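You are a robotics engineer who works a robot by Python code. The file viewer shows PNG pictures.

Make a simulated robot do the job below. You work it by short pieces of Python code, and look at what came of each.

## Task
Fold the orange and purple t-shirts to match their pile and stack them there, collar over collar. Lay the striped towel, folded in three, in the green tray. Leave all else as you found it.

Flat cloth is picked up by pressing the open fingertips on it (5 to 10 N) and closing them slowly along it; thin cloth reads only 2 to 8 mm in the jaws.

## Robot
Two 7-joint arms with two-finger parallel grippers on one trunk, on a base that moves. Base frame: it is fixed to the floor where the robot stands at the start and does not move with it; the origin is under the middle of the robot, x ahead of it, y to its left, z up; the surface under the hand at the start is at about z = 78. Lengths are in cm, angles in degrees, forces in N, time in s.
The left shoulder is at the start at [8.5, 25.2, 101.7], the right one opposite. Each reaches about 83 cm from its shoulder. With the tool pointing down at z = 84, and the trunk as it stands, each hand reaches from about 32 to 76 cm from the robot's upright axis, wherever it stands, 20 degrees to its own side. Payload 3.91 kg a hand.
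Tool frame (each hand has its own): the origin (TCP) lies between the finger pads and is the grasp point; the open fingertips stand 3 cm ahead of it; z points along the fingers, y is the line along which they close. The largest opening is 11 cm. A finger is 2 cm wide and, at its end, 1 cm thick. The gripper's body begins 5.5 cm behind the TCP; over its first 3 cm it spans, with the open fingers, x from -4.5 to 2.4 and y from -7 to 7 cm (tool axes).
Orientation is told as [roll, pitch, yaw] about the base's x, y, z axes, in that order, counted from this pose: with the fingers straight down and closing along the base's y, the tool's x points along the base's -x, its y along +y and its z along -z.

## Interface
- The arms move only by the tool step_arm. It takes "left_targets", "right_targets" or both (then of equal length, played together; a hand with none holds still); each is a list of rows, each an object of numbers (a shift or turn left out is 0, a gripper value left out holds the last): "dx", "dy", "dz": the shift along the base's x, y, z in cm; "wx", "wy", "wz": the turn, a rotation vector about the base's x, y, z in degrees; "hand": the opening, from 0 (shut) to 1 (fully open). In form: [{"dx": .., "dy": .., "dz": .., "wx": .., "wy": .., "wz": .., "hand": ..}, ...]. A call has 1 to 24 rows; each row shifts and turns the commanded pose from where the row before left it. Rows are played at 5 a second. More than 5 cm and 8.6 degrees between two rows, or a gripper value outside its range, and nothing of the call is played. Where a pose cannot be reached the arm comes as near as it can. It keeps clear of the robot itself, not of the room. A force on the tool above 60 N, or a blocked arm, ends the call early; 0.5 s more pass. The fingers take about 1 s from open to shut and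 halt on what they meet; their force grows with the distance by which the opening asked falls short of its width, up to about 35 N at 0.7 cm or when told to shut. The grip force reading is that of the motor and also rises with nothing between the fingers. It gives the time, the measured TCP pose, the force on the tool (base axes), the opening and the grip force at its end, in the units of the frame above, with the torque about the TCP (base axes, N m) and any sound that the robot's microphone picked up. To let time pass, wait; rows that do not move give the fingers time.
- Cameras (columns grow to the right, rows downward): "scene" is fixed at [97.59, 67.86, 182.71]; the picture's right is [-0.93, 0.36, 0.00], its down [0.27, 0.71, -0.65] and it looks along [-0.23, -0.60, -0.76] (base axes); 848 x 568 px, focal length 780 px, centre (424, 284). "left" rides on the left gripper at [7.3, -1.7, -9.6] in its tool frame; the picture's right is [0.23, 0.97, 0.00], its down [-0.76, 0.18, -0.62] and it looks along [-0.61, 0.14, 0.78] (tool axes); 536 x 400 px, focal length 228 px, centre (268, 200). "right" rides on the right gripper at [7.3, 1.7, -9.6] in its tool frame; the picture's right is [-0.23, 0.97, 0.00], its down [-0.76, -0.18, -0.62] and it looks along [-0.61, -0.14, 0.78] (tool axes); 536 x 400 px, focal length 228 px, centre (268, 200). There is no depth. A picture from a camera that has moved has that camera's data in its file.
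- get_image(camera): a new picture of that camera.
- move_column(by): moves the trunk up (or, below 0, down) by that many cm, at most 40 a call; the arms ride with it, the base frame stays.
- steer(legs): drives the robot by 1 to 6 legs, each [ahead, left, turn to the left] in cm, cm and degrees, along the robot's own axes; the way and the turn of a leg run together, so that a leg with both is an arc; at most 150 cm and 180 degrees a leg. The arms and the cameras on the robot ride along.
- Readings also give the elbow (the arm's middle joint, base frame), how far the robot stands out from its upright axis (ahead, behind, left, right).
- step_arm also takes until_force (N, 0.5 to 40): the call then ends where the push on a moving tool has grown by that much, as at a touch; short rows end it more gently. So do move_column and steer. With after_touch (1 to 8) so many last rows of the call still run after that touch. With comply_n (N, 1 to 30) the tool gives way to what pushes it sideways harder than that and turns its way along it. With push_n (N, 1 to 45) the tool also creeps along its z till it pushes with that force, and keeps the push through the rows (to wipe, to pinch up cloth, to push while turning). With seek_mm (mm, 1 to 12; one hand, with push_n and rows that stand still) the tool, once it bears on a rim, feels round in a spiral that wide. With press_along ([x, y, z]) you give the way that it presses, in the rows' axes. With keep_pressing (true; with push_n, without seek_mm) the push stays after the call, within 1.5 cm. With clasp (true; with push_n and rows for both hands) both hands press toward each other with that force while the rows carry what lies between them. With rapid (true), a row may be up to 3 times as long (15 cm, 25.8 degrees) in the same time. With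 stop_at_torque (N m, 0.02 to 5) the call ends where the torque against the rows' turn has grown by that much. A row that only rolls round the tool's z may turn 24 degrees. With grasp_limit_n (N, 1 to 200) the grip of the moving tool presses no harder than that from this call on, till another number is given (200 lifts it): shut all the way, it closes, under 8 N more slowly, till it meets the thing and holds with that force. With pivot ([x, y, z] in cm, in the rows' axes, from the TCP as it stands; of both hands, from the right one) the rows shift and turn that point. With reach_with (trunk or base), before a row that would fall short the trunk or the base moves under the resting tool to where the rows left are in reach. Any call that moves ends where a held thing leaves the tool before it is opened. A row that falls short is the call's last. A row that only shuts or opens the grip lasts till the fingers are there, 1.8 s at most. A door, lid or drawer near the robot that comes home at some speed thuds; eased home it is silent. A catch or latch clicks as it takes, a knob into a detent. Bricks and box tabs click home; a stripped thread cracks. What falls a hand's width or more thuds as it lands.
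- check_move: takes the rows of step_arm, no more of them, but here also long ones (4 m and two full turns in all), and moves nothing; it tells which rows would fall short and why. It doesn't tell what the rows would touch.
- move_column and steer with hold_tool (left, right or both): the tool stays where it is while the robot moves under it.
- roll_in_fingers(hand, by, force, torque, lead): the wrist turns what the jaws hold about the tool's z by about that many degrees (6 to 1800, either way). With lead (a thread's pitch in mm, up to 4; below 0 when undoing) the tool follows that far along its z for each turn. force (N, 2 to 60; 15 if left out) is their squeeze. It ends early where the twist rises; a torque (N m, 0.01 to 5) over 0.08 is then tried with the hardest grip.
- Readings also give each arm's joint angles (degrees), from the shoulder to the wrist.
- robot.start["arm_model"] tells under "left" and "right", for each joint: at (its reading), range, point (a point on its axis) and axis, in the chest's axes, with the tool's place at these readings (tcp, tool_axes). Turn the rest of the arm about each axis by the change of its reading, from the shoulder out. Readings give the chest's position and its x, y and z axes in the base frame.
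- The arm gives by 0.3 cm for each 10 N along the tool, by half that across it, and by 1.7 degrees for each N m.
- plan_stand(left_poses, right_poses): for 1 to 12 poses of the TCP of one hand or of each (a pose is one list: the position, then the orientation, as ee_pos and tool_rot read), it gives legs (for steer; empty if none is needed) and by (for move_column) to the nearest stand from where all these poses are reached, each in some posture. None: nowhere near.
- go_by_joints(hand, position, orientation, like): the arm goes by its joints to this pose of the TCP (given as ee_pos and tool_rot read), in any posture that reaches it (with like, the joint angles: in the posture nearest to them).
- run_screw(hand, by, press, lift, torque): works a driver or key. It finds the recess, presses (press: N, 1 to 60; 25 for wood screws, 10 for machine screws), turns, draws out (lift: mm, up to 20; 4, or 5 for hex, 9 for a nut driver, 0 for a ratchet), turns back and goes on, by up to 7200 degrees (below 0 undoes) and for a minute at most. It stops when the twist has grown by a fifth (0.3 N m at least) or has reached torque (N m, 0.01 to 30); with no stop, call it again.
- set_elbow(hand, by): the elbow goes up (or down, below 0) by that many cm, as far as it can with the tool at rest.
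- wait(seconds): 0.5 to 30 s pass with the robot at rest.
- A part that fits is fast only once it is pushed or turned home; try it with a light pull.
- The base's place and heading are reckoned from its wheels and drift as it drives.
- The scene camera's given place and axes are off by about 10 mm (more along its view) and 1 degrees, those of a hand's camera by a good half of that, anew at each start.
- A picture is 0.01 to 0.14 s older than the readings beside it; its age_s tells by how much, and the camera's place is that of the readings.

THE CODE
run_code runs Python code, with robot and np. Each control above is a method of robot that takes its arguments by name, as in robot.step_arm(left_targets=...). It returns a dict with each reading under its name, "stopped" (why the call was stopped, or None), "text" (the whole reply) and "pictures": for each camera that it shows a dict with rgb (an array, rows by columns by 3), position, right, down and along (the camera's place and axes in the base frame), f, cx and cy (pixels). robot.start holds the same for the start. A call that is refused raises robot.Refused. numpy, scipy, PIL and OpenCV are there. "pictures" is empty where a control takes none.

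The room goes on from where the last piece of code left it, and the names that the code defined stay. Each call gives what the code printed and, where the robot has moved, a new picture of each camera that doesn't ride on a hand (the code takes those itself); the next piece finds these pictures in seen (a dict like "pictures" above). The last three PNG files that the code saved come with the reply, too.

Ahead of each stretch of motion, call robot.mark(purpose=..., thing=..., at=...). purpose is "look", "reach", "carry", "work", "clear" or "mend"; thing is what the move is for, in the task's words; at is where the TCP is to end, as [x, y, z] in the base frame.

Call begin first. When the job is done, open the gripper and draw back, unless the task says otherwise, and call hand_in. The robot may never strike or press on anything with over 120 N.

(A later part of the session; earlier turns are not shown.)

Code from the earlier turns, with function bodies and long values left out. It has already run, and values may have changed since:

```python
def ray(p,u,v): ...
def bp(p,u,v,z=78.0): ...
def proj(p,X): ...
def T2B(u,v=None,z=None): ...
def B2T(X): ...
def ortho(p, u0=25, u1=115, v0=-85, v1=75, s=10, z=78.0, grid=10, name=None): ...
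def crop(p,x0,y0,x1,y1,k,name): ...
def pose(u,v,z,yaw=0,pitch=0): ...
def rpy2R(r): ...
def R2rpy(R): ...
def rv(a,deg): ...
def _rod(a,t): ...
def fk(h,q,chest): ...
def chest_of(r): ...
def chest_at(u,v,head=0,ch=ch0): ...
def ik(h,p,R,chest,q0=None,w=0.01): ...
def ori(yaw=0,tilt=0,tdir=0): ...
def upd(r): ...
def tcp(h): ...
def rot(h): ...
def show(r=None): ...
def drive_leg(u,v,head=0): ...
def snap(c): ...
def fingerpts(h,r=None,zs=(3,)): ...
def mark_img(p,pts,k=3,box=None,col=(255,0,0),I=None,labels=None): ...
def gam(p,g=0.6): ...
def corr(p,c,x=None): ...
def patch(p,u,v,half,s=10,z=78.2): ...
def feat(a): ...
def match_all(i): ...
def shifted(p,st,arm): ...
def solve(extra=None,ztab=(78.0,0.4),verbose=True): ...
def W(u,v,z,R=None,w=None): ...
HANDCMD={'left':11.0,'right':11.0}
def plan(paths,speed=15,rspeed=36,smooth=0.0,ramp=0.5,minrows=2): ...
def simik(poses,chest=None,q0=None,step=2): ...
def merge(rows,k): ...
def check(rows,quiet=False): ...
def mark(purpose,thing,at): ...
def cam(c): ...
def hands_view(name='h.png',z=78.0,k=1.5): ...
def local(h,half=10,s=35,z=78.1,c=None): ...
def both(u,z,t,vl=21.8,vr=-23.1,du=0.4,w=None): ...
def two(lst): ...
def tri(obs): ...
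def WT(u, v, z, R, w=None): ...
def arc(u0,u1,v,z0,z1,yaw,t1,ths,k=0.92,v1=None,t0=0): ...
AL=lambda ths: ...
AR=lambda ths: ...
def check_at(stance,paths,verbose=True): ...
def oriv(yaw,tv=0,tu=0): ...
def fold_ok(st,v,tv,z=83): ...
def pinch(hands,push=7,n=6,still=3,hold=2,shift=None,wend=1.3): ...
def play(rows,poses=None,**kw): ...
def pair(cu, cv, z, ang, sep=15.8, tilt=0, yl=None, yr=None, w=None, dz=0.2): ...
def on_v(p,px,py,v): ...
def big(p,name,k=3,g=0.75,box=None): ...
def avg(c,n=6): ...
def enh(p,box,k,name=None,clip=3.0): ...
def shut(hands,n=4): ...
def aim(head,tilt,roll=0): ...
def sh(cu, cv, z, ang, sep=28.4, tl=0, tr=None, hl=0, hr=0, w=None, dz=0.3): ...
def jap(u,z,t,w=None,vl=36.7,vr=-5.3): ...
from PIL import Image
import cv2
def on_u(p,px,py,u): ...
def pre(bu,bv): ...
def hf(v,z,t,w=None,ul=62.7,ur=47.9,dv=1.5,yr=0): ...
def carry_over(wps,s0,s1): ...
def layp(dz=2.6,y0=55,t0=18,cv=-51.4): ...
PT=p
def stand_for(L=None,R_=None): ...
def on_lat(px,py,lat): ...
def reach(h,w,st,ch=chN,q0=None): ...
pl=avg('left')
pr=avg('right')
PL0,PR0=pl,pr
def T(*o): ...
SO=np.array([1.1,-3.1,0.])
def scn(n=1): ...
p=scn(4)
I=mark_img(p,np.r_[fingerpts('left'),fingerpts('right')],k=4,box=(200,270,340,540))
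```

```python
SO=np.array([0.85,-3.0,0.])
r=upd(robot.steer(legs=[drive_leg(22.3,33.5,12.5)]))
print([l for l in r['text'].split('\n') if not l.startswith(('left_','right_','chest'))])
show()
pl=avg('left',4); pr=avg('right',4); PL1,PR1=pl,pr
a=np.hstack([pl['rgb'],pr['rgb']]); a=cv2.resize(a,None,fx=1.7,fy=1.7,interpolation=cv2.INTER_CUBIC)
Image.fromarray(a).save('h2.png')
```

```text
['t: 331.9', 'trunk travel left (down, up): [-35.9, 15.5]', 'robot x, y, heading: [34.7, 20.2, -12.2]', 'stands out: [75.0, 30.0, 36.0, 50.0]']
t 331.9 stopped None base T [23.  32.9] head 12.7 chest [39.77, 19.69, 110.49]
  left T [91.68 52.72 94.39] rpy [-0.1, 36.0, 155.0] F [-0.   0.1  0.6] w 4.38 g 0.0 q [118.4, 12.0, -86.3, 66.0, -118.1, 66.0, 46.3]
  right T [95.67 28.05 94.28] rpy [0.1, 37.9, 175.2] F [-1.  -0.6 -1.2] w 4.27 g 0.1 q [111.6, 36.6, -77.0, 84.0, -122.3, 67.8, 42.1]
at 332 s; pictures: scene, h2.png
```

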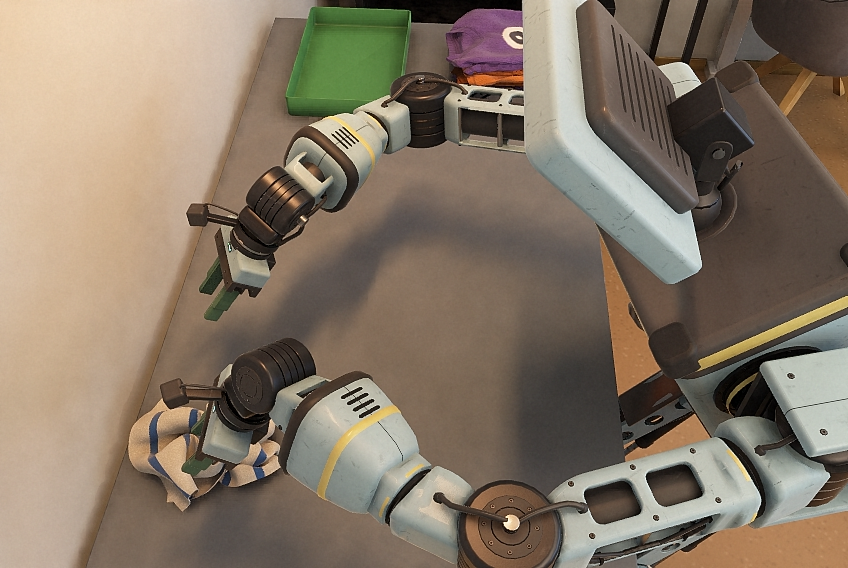

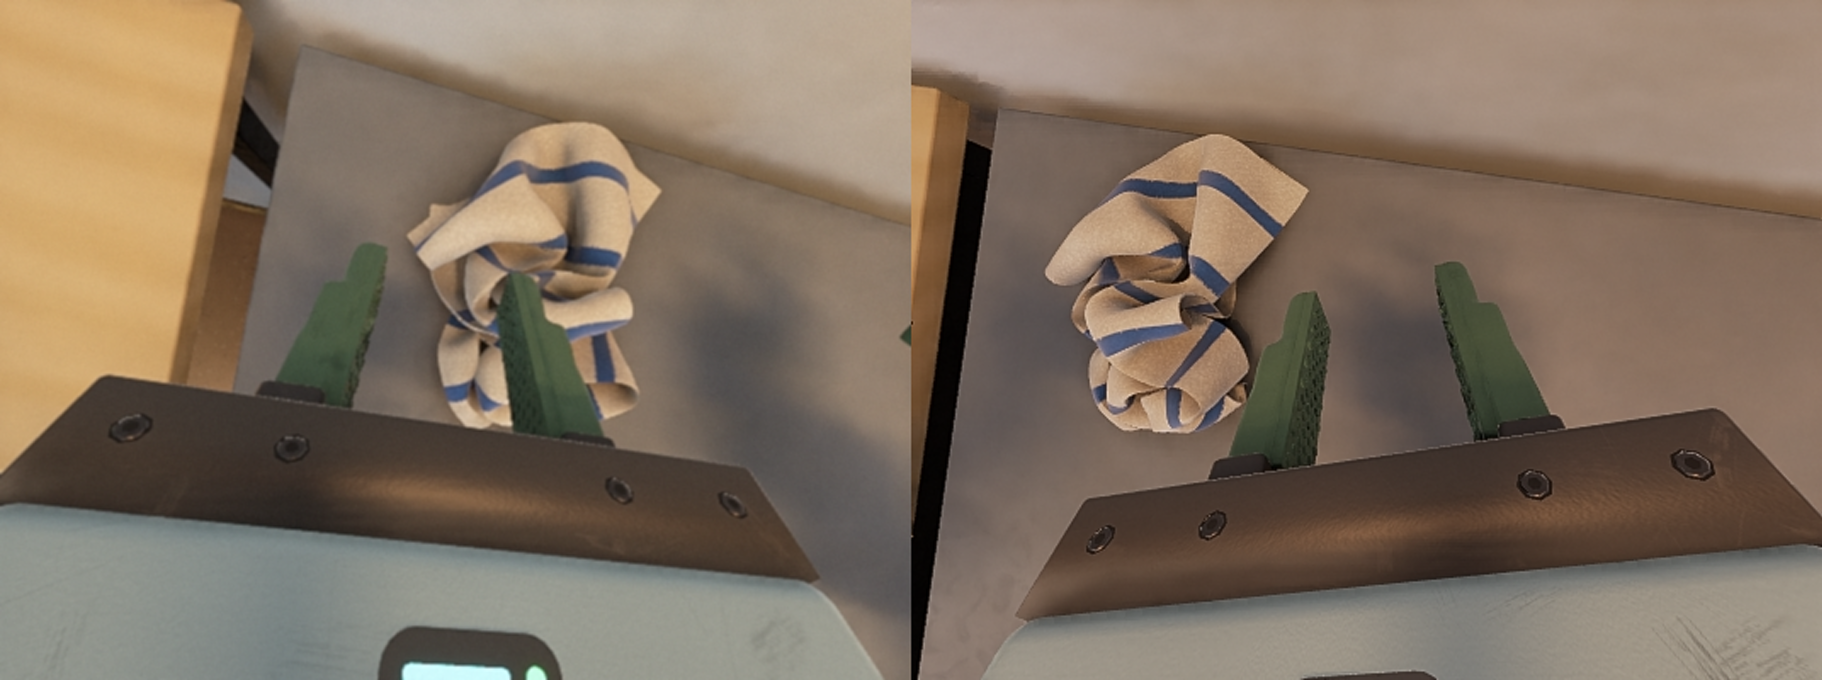

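```python
enh(pl,(225,90,325,190),9,'e.png',2.0)
enh(PL0,(285,45,385,145),9,'e2.png',2.0)
```

```text
at 332 s; pictures: e.png, e2.png
```

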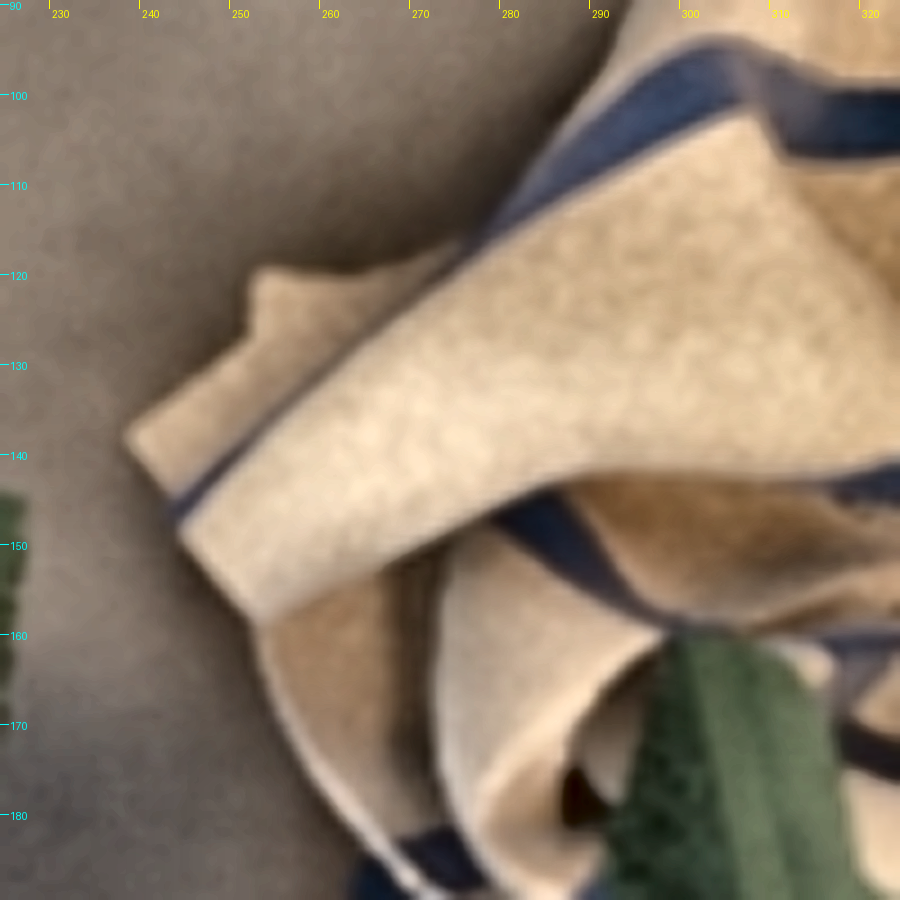

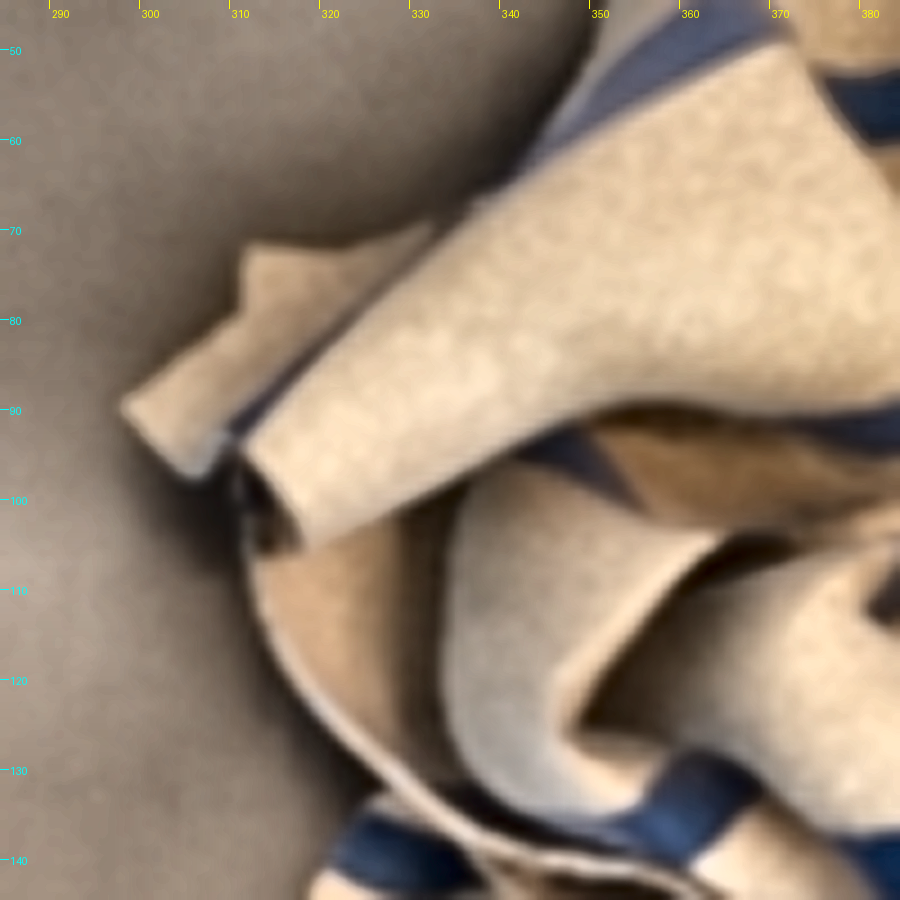

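```python
print('c',T((pl,238,138),(PL0,298,90)))
print('d',T((pl,253,119.5),(PL0,312,71.5)))
print('notch',T((pl,252,127),(PL0,311,79.5)))
print('stripe end',T((pl,244,148),(PL0,310.5,93)))
print('loop',T((pl,253,158),(PL0,318,105)))
print('peak',T((pl,307.5,102),(PL0,371,49.5)))
print('a',T((pl,389,112.5),(PL0,441,66.5)),T((pr,(1308-911)/1.7,190/1.7),(PR0,292,57)),T((pl,389,112.5),(pr,(1308-911)/1.7,190/1.7)))
ortho(pl,90,110,32,60,40,78.5,1,'ol.png')
```

```text
c (array([97.5, 55. , 77.5]), array([0.05, 0.05]))
d (array([100.1,  53.7,  77.5]), array([0.09, 0.09]))
notch (array([99.2, 53.6, 77.4]), array([0.06, 0.06]))
stripe end (array([95.9, 54.2, 80.9]), array([0.11, 0.11]))
loop (array([95.1, 52.9, 80.4]), array([0.06, 0.06]))
peak (array([102.4,  48.1,  80.9]), array([0.11, 0.11]))
a (array([104.7,  36.6,  78.3]), array([0.2, 0.2])) (array([105.7,  37. ,  78. ]), array([0.05, 0.05])) (array([104.9,  36.6,  78.6]), array([0.49, 0.49]))
at 332 s; pictures: ol.png
```

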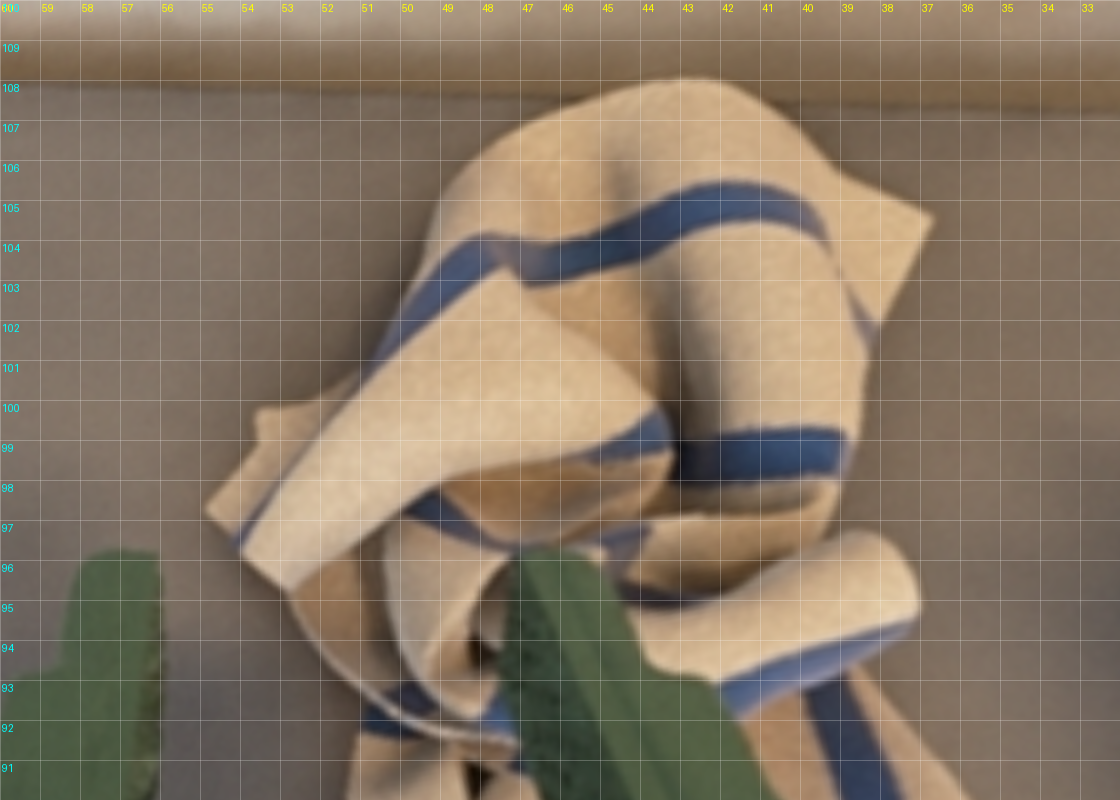

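```python
RL=aim(-38,38,180); RR=aim(24,38,180)
GL=WT(97.3,52.5,79.7,RL,4.0); GR=WT(105.3,38.7,79.3,RR,4.0)
HL=WT(94.9,54.4,84.2,RL,4.0); HR=WT(102.9,37.6,83.6,RR,4.0)
check_at((23,32.9,12.7),{'left':[HL,GL],'right':[HR,GR]})
rows,poses=plan({'left':[WT(94,54,88,aim(-25,38,180),4.2),HL],'right':[WT(101,34.5,88,RR,4.2),HR]},speed=12,rspeed=36,smooth=.15)
simik(poses)
r=check(rows)
if 'every row' in r['text']:
    r=play(rows,poses)
show()
pl=avg('left',3); pr=avg('right',3)
def show_goal(pp,h,G,name,box=(120,20,420,260)):
    R=G[1]; w=G[2]/2; t=G[0]
    pts=[t+R@np.array([x,s*y,3]) for s in(-1,1) for x,y in((1,w),(-1,w),(-1,w+1),(1,w+1))]
    mark_img(pp,pts,k=3,box=box,col=(0,255,0)).save(name)
show_goal(pl,'left',GL,'gl.png'); show_goal(pr,'right',GR,'gr.png')
```

```text
(23, 32.9, 12.7) every row is in reach
left rows 9 end q [107.  13. -76.  48. -94.  53. -21.] elbow [ 55.  71. 103.] bad []
right rows 9 end q [ 107.   16.  -79.   52. -122.   54.   30.] elbow [ 68.  11. 103.] bad []
check(k=1): every row is in reach
t 334.1 stopped None base T [23.  32.9] head 12.7 chest [39.76, 19.69, 110.49]
  left T [93.42 55.48 86.61] rpy [-0.1, 38.0, 116.9] F [0.1 0.4 0.9] w 4.08 g 0.1 q [107.6, 13.2, -77.5, 48.4, -92.7, 52.7, -21.0]
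  right T [101.17  36.82  86.01] rpy [0.2, 38.1, 179.4] F [-0.8 -0.5 -1.4] w 3.97 g 0.2 q [107.0, 15.7, -78.5, 51.8, -122.6, 54.0, 29.5]
at 334 s; pictures: scene, gl.png, gr.png
```

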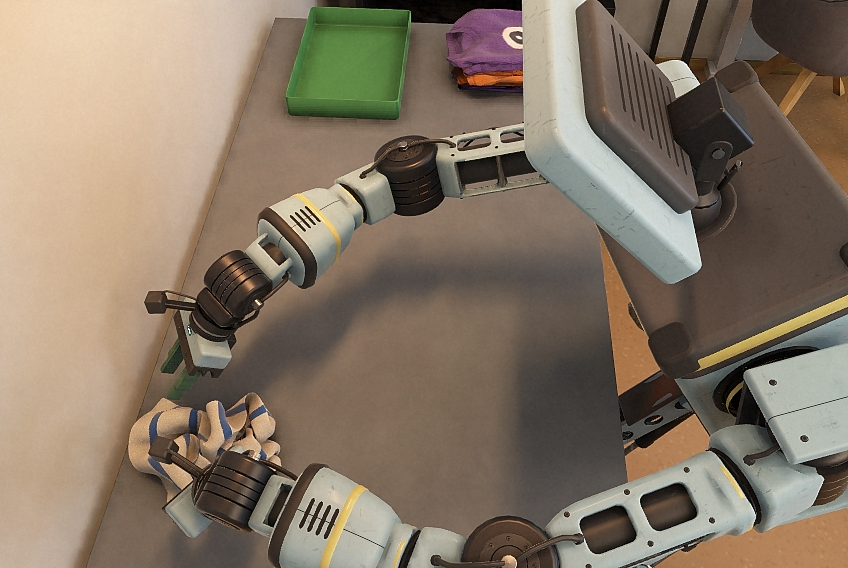

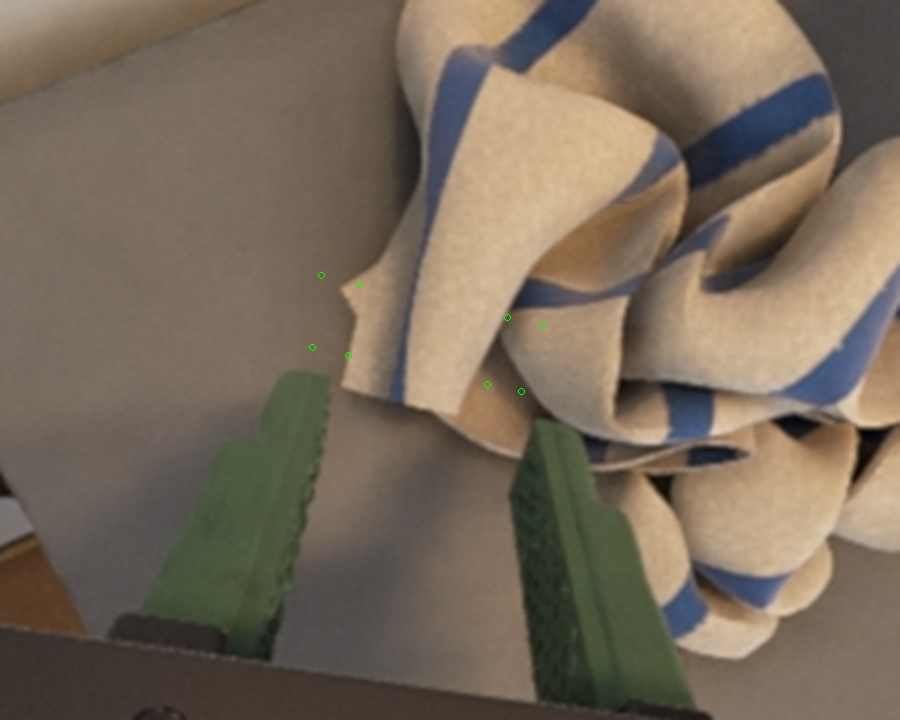

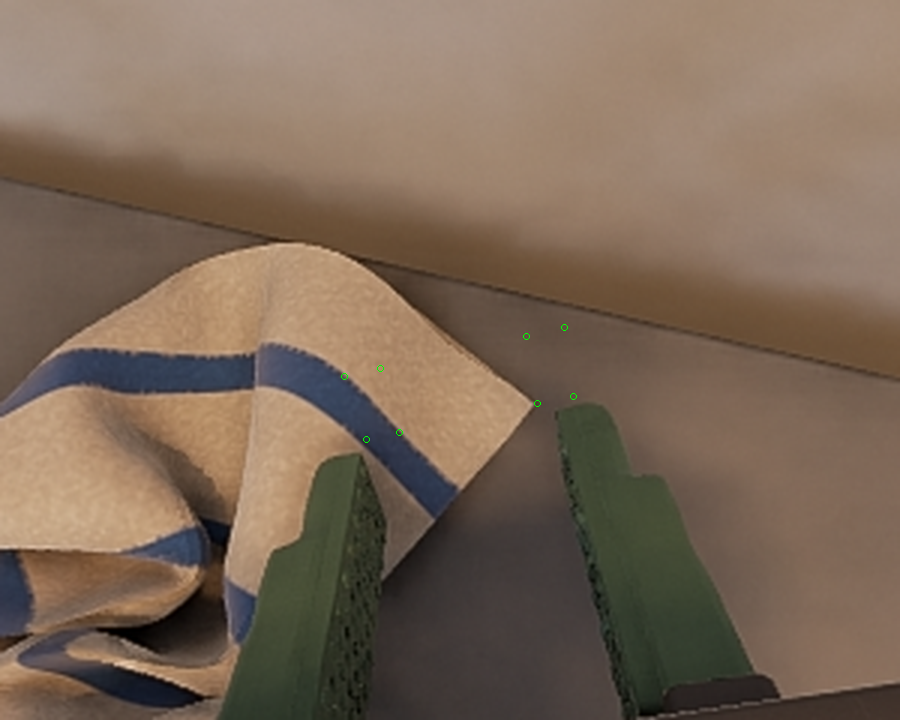

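```python
GL=WT(97.1,52.6,79.55,RL,4.0); GR=WT(104.9,39.3,79.75,RR,4.0)
rows,poses=plan({'left':[GL],'right':[GR]},speed=7,ramp=.3)
r=check(rows)
if 'every row' in r['text']:
    r=play(rows,poses)
    show()
    r=play({'left':[dict(hand=w/11) for w in (3.0,2.0,1.2,0,0,0)]})
    def pinchv(hands,push=7,n=6,still=3,hold=2,shift=None,wend=1.3):
        rows={}
        for h in hands:
            w0=HANDCMD[h]; s=np.zeros(3) if shift is None or h not in shift else np.array(shift[h],float)
            ws=list(np.linspace(w0,wend,n)[1:])+[0.0]; fr=np.diff(np.r_[w0,ws[:-1],0.4])/(0.4-w0)
            rows[h]=[dict(hand=w0/11)]*still+[dict(dx=float(s[0]*f),dy=float(s[1]*f),dz=float(s[2]*f),hand=float(w/11)) for w,f in zip(ws,fr)]+[dict(hand=0.0)]*hold
        return play(rows,push_n=push,press_along=[0,0,-1])
    r=pinchv(['right'],push=7,n=7,still=4,hold=3)
show()
pl=cam('left'); pr=cam('right')
a=np.hstack([pl['rgb'],pr['rgb']]); a=cv2.resize(a,None,fx=1.7,fy=1.7,interpolation=cv2.INTER_CUBIC)
Image.fromarray(a).save('h2.png')
```

```text
check(k=1): every row is in reach
t 335.8 stopped None base T [23.  32.9] head 12.7 chest [39.75, 19.69, 110.49]
  left T [95.62 53.76 81.93] rpy [-0.1, 38.1, 117.0] F [-0.2 -0.1  0.8] w 4.08 g 0.0 q [105.2, 1.0, -74.7, 26.1, -89.0, 49.8, -35.1]
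  right T [103.23  38.59  82.09] rpy [0.1, 38.0, 179.3] F [-0.7 -0.7 -1. ] w 3.97 g 0.0 q [105.5, 4.4, -76.9, 29.5, -118.6, 46.3, 18.0]
t 351.3 stopped None base T [23.  32.9] head 12.7 chest [39.68, 19.73, 110.5]
  left T [95.58 53.79 81.99] rpy [-0.1, 38.1, 117.0] F [0.1 0.3 0.9] w 0.3 g 9.6 q [105.1, 1.1, -74.7, 26.2, -89.0, 49.8, -35.1]
  right T [103.3   38.77  81.41] rpy [-0.1, 38.4, 179.1] F [-0.1  0.2  7.3] w 0.39 g 5.0 q [105.0, 3.0, -76.6, 26.6, -117.9, 44.6, 16.3]
at 351 s; pictures: scene, h2.png
```

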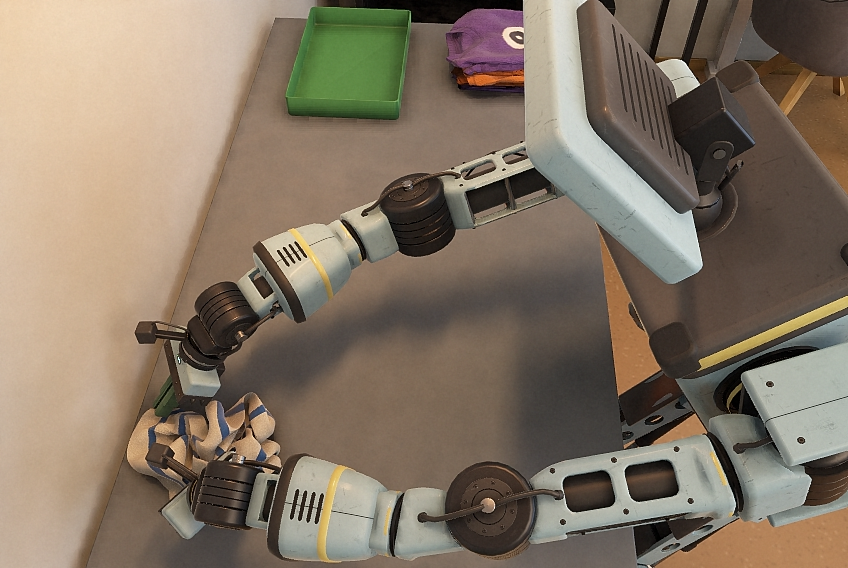

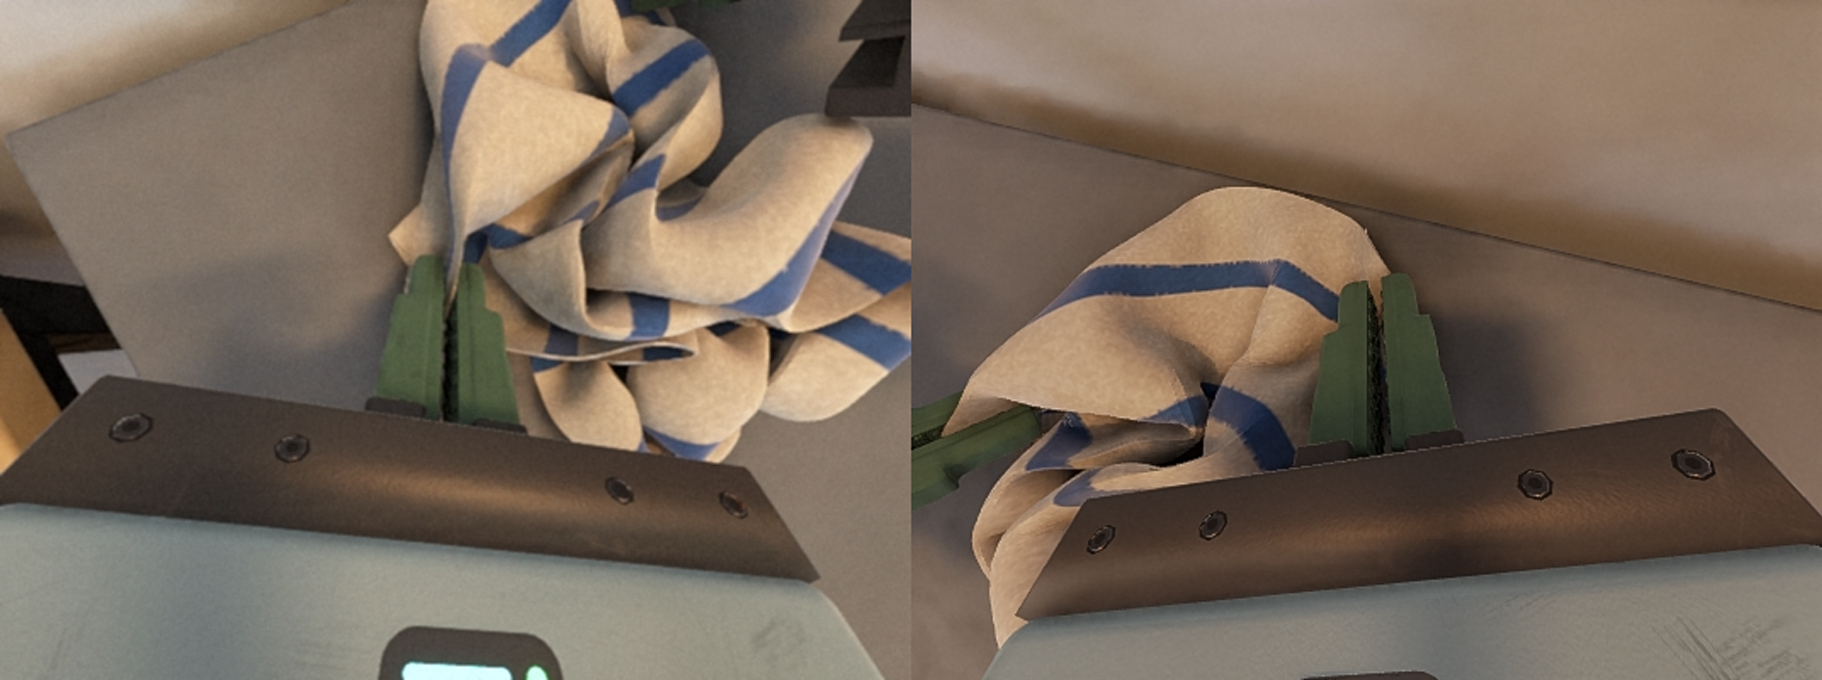

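```python
def tw(cu,cv,z,sep,t,hl=-25,hr=20,ang=0,w=None,tr=None,dzl=0):
    d=np.array([-np.sin(np.radians(ang)),np.cos(np.radians(ang))])*sep/2
    return WT(cu+d[0],cv+d[1],z+dzl,aim(hl,t,180),w),WT(cu-d[0],cv-d[1],z,aim(hr,t if tr is None else tr,180),w)
wp=[tw(100,45.8,84,16.5,38,-38,24,ang=28),tw(96,44,94,19.5,42,-32,24,ang=20),tw(92,43,106,21.5,50,-25,24,ang=12.7)]
rows,poses=plan(two(wp),speed=[8,13,15],smooth=.2)
simik(poses)
r=check(rows)
if 'every row' in r['text']:
    mark('work','striped towel',wp[-1][0][0])
    r=play(rows,poses)
show()
p=scn()
enh(p,(90,180,400,530),3,'e.png',2.0)
pl=cam('left'); pr=cam('right')
a=np.hstack([pl['rgb'],pr['rgb']]); a=cv2.resize(a,None,fx=1.7,fy=1.7,interpolation=cv2.INTER_CUBIC)
Image.fromarray(a).save('h2.png')
```

```text
left rows 15 end q [ 122.   28.  -75.   84. -107.   59.   21.] elbow [ 51.  79. 111.] bad []
right rows 15 end q [ 120.   37.  -71.   95. -124.   73.   46.] elbow [ 66.  -1. 110.] bad []
check(k=1): every row is in reach
t 354.7 stopped None base T [23.  32.9] head 12.7 chest [39.75, 19.69, 110.45]
  left T [ 87.59  54.27 107.84] rpy [0.7, 49.8, 130.3] F [ 0.5 -4.9 -0.1] w 0.32 g 10.6 q [123.6, 27.9, -76.7, 83.8, -104.9, 57.8, 21.5]
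  right T [ 92.1   31.58 107.52] rpy [-0.6, 49.6, 179.0] F [-2.1  4.4 -0.5] w 0.48 g 8.5 q [120.1, 37.4, -72.1, 95.0, -123.5, 72.2, 46.4]
at 355 s; pictures: scene, e.png, h2.png
```

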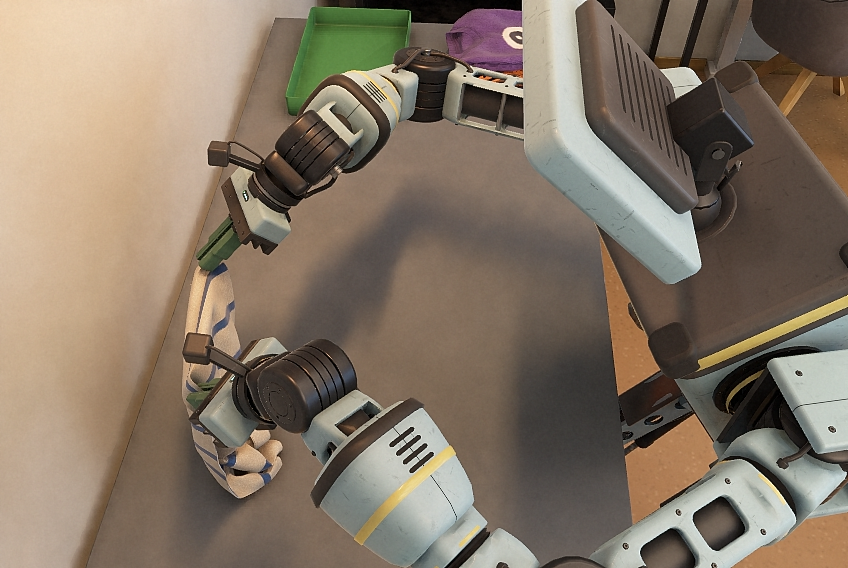

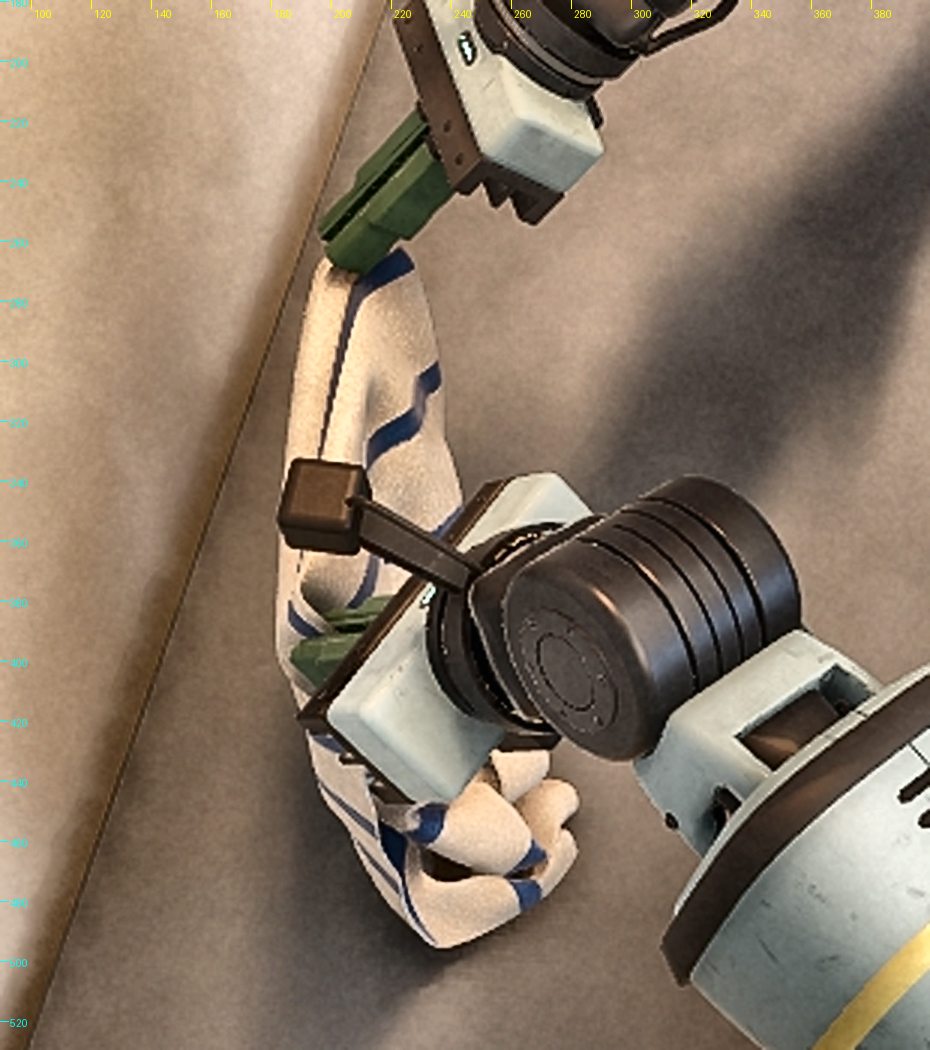

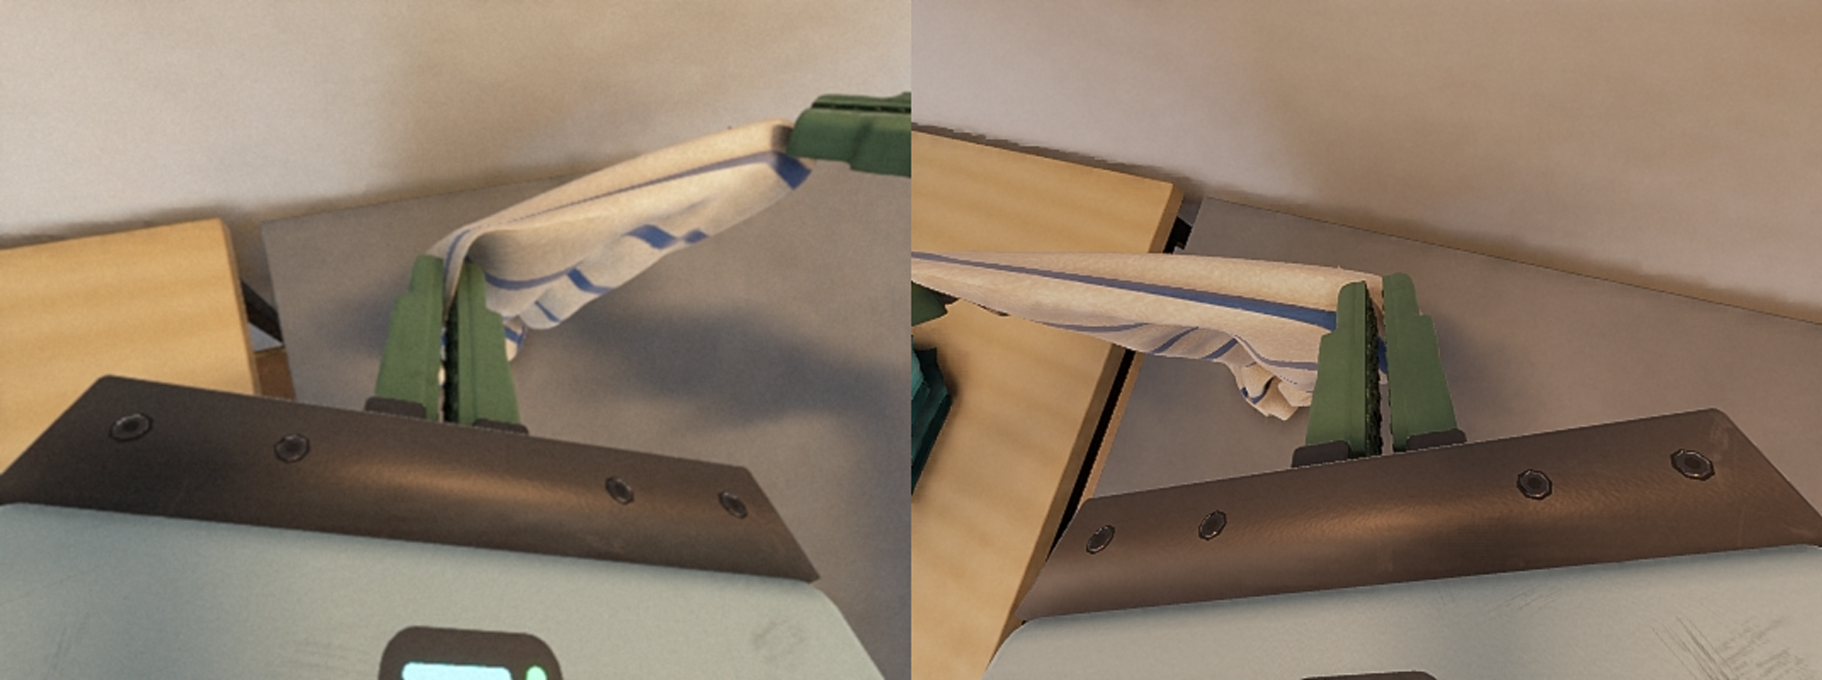

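```python
wp=[tw(90.5,42.6,111,20.6,53,-25,28,ang=12.7),tw(87,42,122,20.6,62,-25,34,ang=12.7),tw(85,41.5,131,20.6,68,-22,36,ang=12.7)]
rows,poses=plan(two(wp),speed=16,smooth=.2)
simik(poses)
r=check(rows)
if 'every row' in r['text']:
    r=play(rows,poses)
show()
p=scn()
enh(p,(90,130,400,530),2.5,'e.png',2.0)
pl=cam('left'); pr=cam('right')
a=np.hstack([pl['rgb'],pr['rgb']]); a=cv2.resize(a,None,fx=1.7,fy=1.7,interpolation=cv2.INTER_CUBIC)
Image.fromarray(a).save('h2.png')
```

```text
left rows 11 end q [ 142.   29.  -67.   89. -105.   65.   33.] elbow [ 48.  79. 122.] bad []
right rows 11 end q [ 137.   40.  -59.   96. -110.   74.   34.] elbow [ 64.  -3. 119.] bad []
check(k=1): every row is in reach
t 358.4 stopped None base T [23.  32.9] head 12.7 chest [39.75, 19.68, 110.44]
  left T [ 80.17  52.65 132.14] rpy [0.0, 68.0, 133.5] F [ 0.3 -2.6  1.2] w 0.31 g 10.3 q [141.5, 29.1, -66.1, 89.4, -105.9, 65.1, 33.6]
  right T [ 84.98  29.67 132.04] rpy [0.1, 67.9, -169.4] F [-1.7  3.  -0.6] w 0.41 g 5.8 q [136.9, 39.6, -58.1, 96.0, -111.1, 74.7, 34.7]
at 359 s; pictures: scene, e.png, h2.png
```

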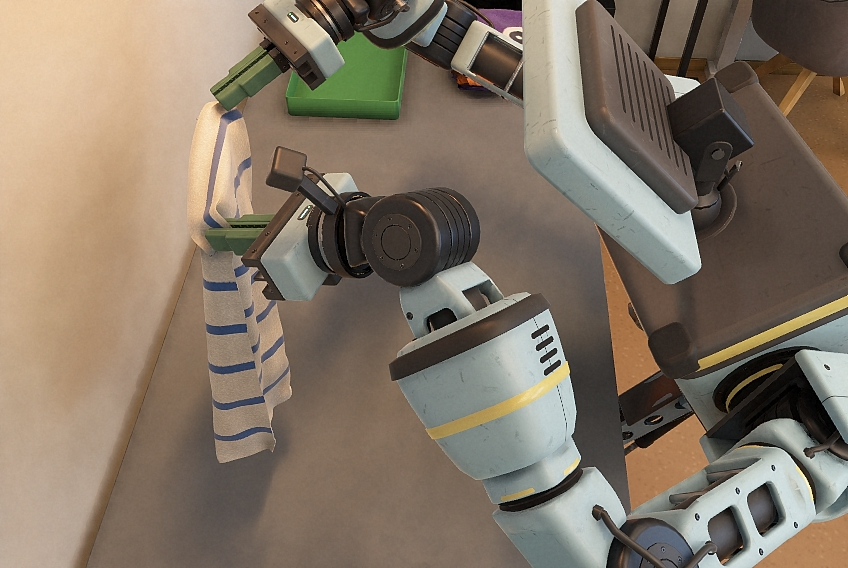

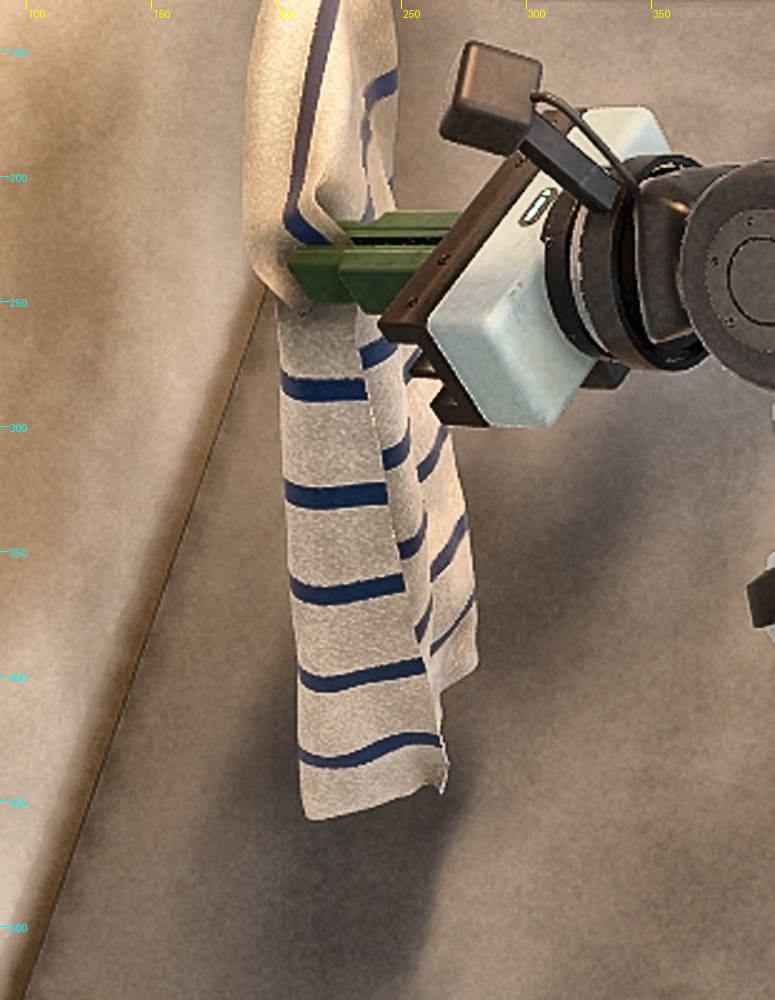

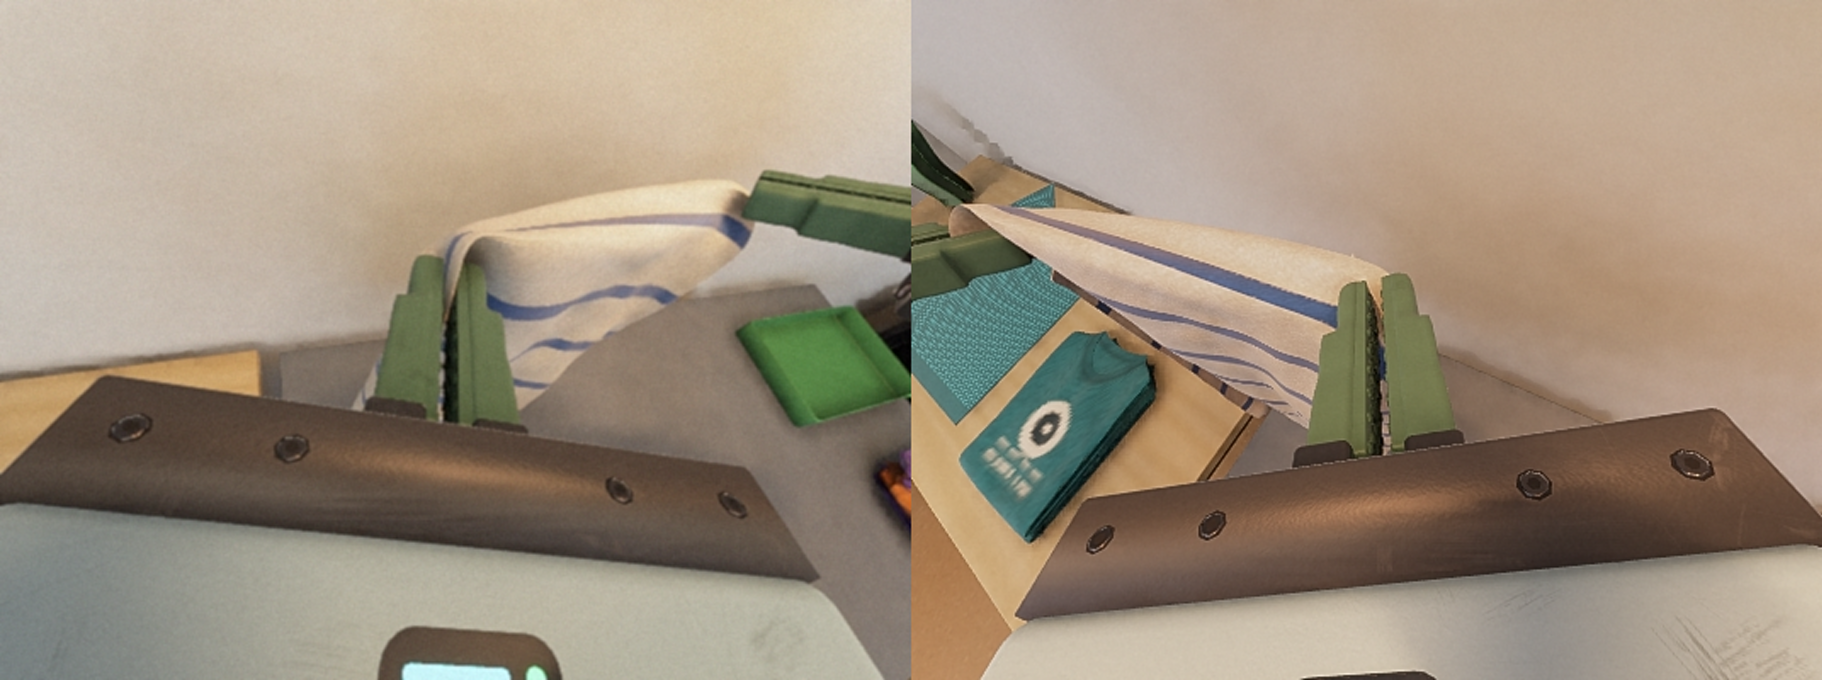

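```python
for v in (50,52,54):
    print(v,[np.round(on_v(p,*px,v),1)[[0,2]].tolist() for px in [(236,285),(244,327),(251,362),(259,396),(265,426),(267,446),(202,282),(210,457)]])
for v in (28,30,32): print(v,np.round(on_v(p,281,396,v),1),np.round(on_v(p,279,371,v),1))
```

```text
50 [[82.5, 122.4], [83.0, 115.4], [83.3, 108.7], [83.6, 101.5], [84.0, 94.3], [84.5, 89.0], [86.0, 122.6], [93.1, 84.9]]
52 [[81.6, 124.8], [82.1, 118.1], [82.4, 111.7], [82.7, 104.8], [83.0, 97.9], [83.6, 92.8], [84.9, 125.0], [91.8, 88.9]]
54 [[80.8, 127.2], [81.1, 120.8], [81.5, 114.7], [81.7, 108.1], [82.1, 101.5], [82.6, 96.6], [83.9, 127.4], [90.5, 92.8]]
28 [90.  28.  65.9] [89.2 28.  73.7]
30 [89.1 30.  69.2] [88.4 30.  76.8]
32 [88.3 32.  72.4] [87.6 32.  79.8]
at 359 s; pictures: none, as the robot has not moved
```

```python
st=(23,32.9,12.7)
def laytw(hl,hr,sep=22,cv=37,t=(50,48,45,42,40,38)):
    return [tw(u,cv,z,sep,tt,hl,hr) for (u,z),tt in zip([(94,121),(91,113),(84,105),(75,96),(66,87),(58,80.5)],t)]
for hl,hr in [(-60,60),(-75,75),(-85,85)]:
    check_at(st,two([tw(88,39,126,21,58,(hl-22)/2,(hr+36)/2,ang=6)]+laytw(hl,hr)))
```

```text
(23, 32.9, 12.7) left hand would fall short: row 2 (row 2: the arm is stretched; short by 2.1 cm and 5.0 degrees; another posture of the arm reaches the last pose; with reach_with the robot looks for a place from which the rows are in reach) | right hand would fall short: row 6, 7 (row 6: joint 4 at its end (1 is at the shoulder); short by 1.1 cm and 0.0 degrees; the last pose is in reach with the trunk moved by 10.0 cm; with reach_wit
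(23, 32.9, 12.7) left hand would fall short: row 2, 3 (row 2: the arm is stretched; short by 4.6 cm and 13.0 degrees; another posture of the arm reaches the last pose; with reach_with the robot looks for a place from which the rows are in reach) | right hand would fall short: row 7 (row 7: joint 4 at its end (1 is at the shoulder); short by 5.8 cm and 1.0 degrees; the last pose is in reach with the trunk moved by 5.0 cm; with reach_wit
(23, 32.9, 12.7) left hand would fall short: row 2, 3, 4 (row 2: the arm is stretched; short by 6.0 cm and 20.0 degrees; another posture of the arm reaches the last pose; with reach_with the robot looks for a place from which the rows are in reach) | right hand would fall short: row 7 (row 7: joint 4 at its end (1 is at the shoulder); short by 1.2 cm and 0.0 degrees; the last pose is in reach with the trunk moved by 5.0 cm; with reach_
at 361 s; pictures: scene
```

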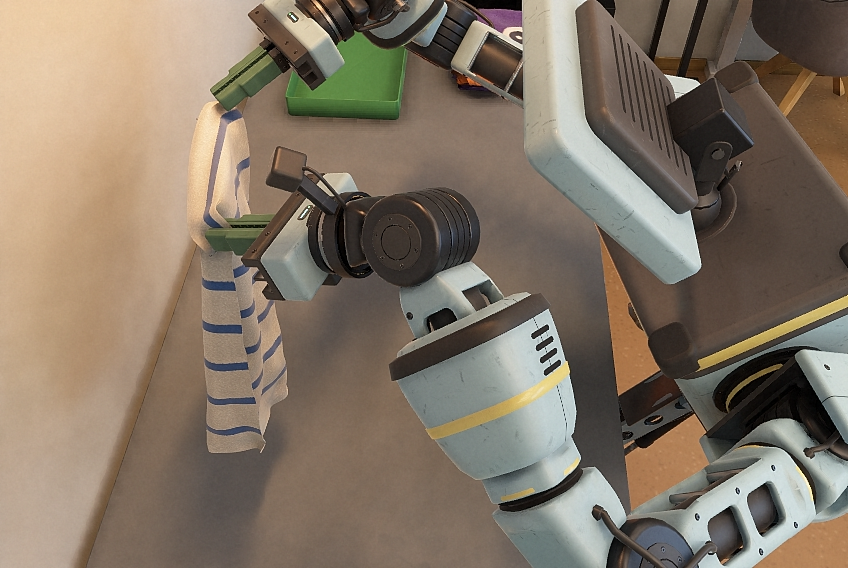

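```python
s2=(14,5,0)
def laytw(hl,hr,sep=22,cv=5,t=(52,50,46,42,38,30),du=0):
    return [tw(u+du,cv,z,sep,tt,hl,hr) for (u,z),tt in zip([(84,121),(81,113),(74,105),(66,96),(58,87),(50,80.5)],t)]
for hl,hr in [(-65,65),(-78,78),(-88,88)]:
  for t in [(52,50,46,42,38,30),(65,60,52,42,30,15)]:
    print(hl,t,end=' ')
    check_at(s2,two([tw(79,3,127,21,62,(hl-35)/2,(hr+23)/2,ang=0)]+laytw(hl,hr,t=t)))
```

```text
-65 (52, 50, 46, 42, 38, 30) (14, 5, 0) every row is in reach
-65 (65, 60, 52, 42, 30, 15) (14, 5, 0) every row is in reach
-78 (52, 50, 46, 42, 38, 30) (14, 5, 0) left hand would fall short: row 2 (row 2: the arm is stretched; short by 0.4 cm and 1.0 degrees; another posture of the arm reaches the last pose; with reach_with the robot looks for a place from which the rows are in reach) | right hand would fall short: row 2 (row 2: the arm is stretched; short by 0.4 cm and 1.0 degrees; another posture of the arm reaches the last pose; with reach_with the robot looks for a place fro
-78 (65, 60, 52, 42, 30, 15) (14, 5, 0) every row is in reach
-88 (52, 50, 46, 42, 38, 30) (14, 5, 0) left hand would fall short: row 2, 3 (row 2: the arm is stretched; short by 2.3 cm and 7.0 degrees; another posture of the arm reaches the last pose; with reach_with the robot looks for a place from which the rows are in reach) | right hand would fall short: row 2, 3 (row 2: the arm is stretched; short by 2.2 cm and 9.0 degrees; another posture of the arm reaches the last pose; with reach_with the robot looks for a pla
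-88 (65, 60, 52, 42, 30, 15) (14, 5, 0) left hand would fall short: row 2 (row 2: the arm is stretched; short by 1.6 cm and 5.0 degrees; another posture of the arm reaches the last pose; with reach_with the robot looks for a place from which the rows are in reach) | right hand would fall short: row 2 (row 2: the arm is stretched; short by 1.4 cm and 5.0 degrees; another posture of the arm reaches the last pose; with reach_with the robot looks for a place fro
at 361 s; pictures: scene
```

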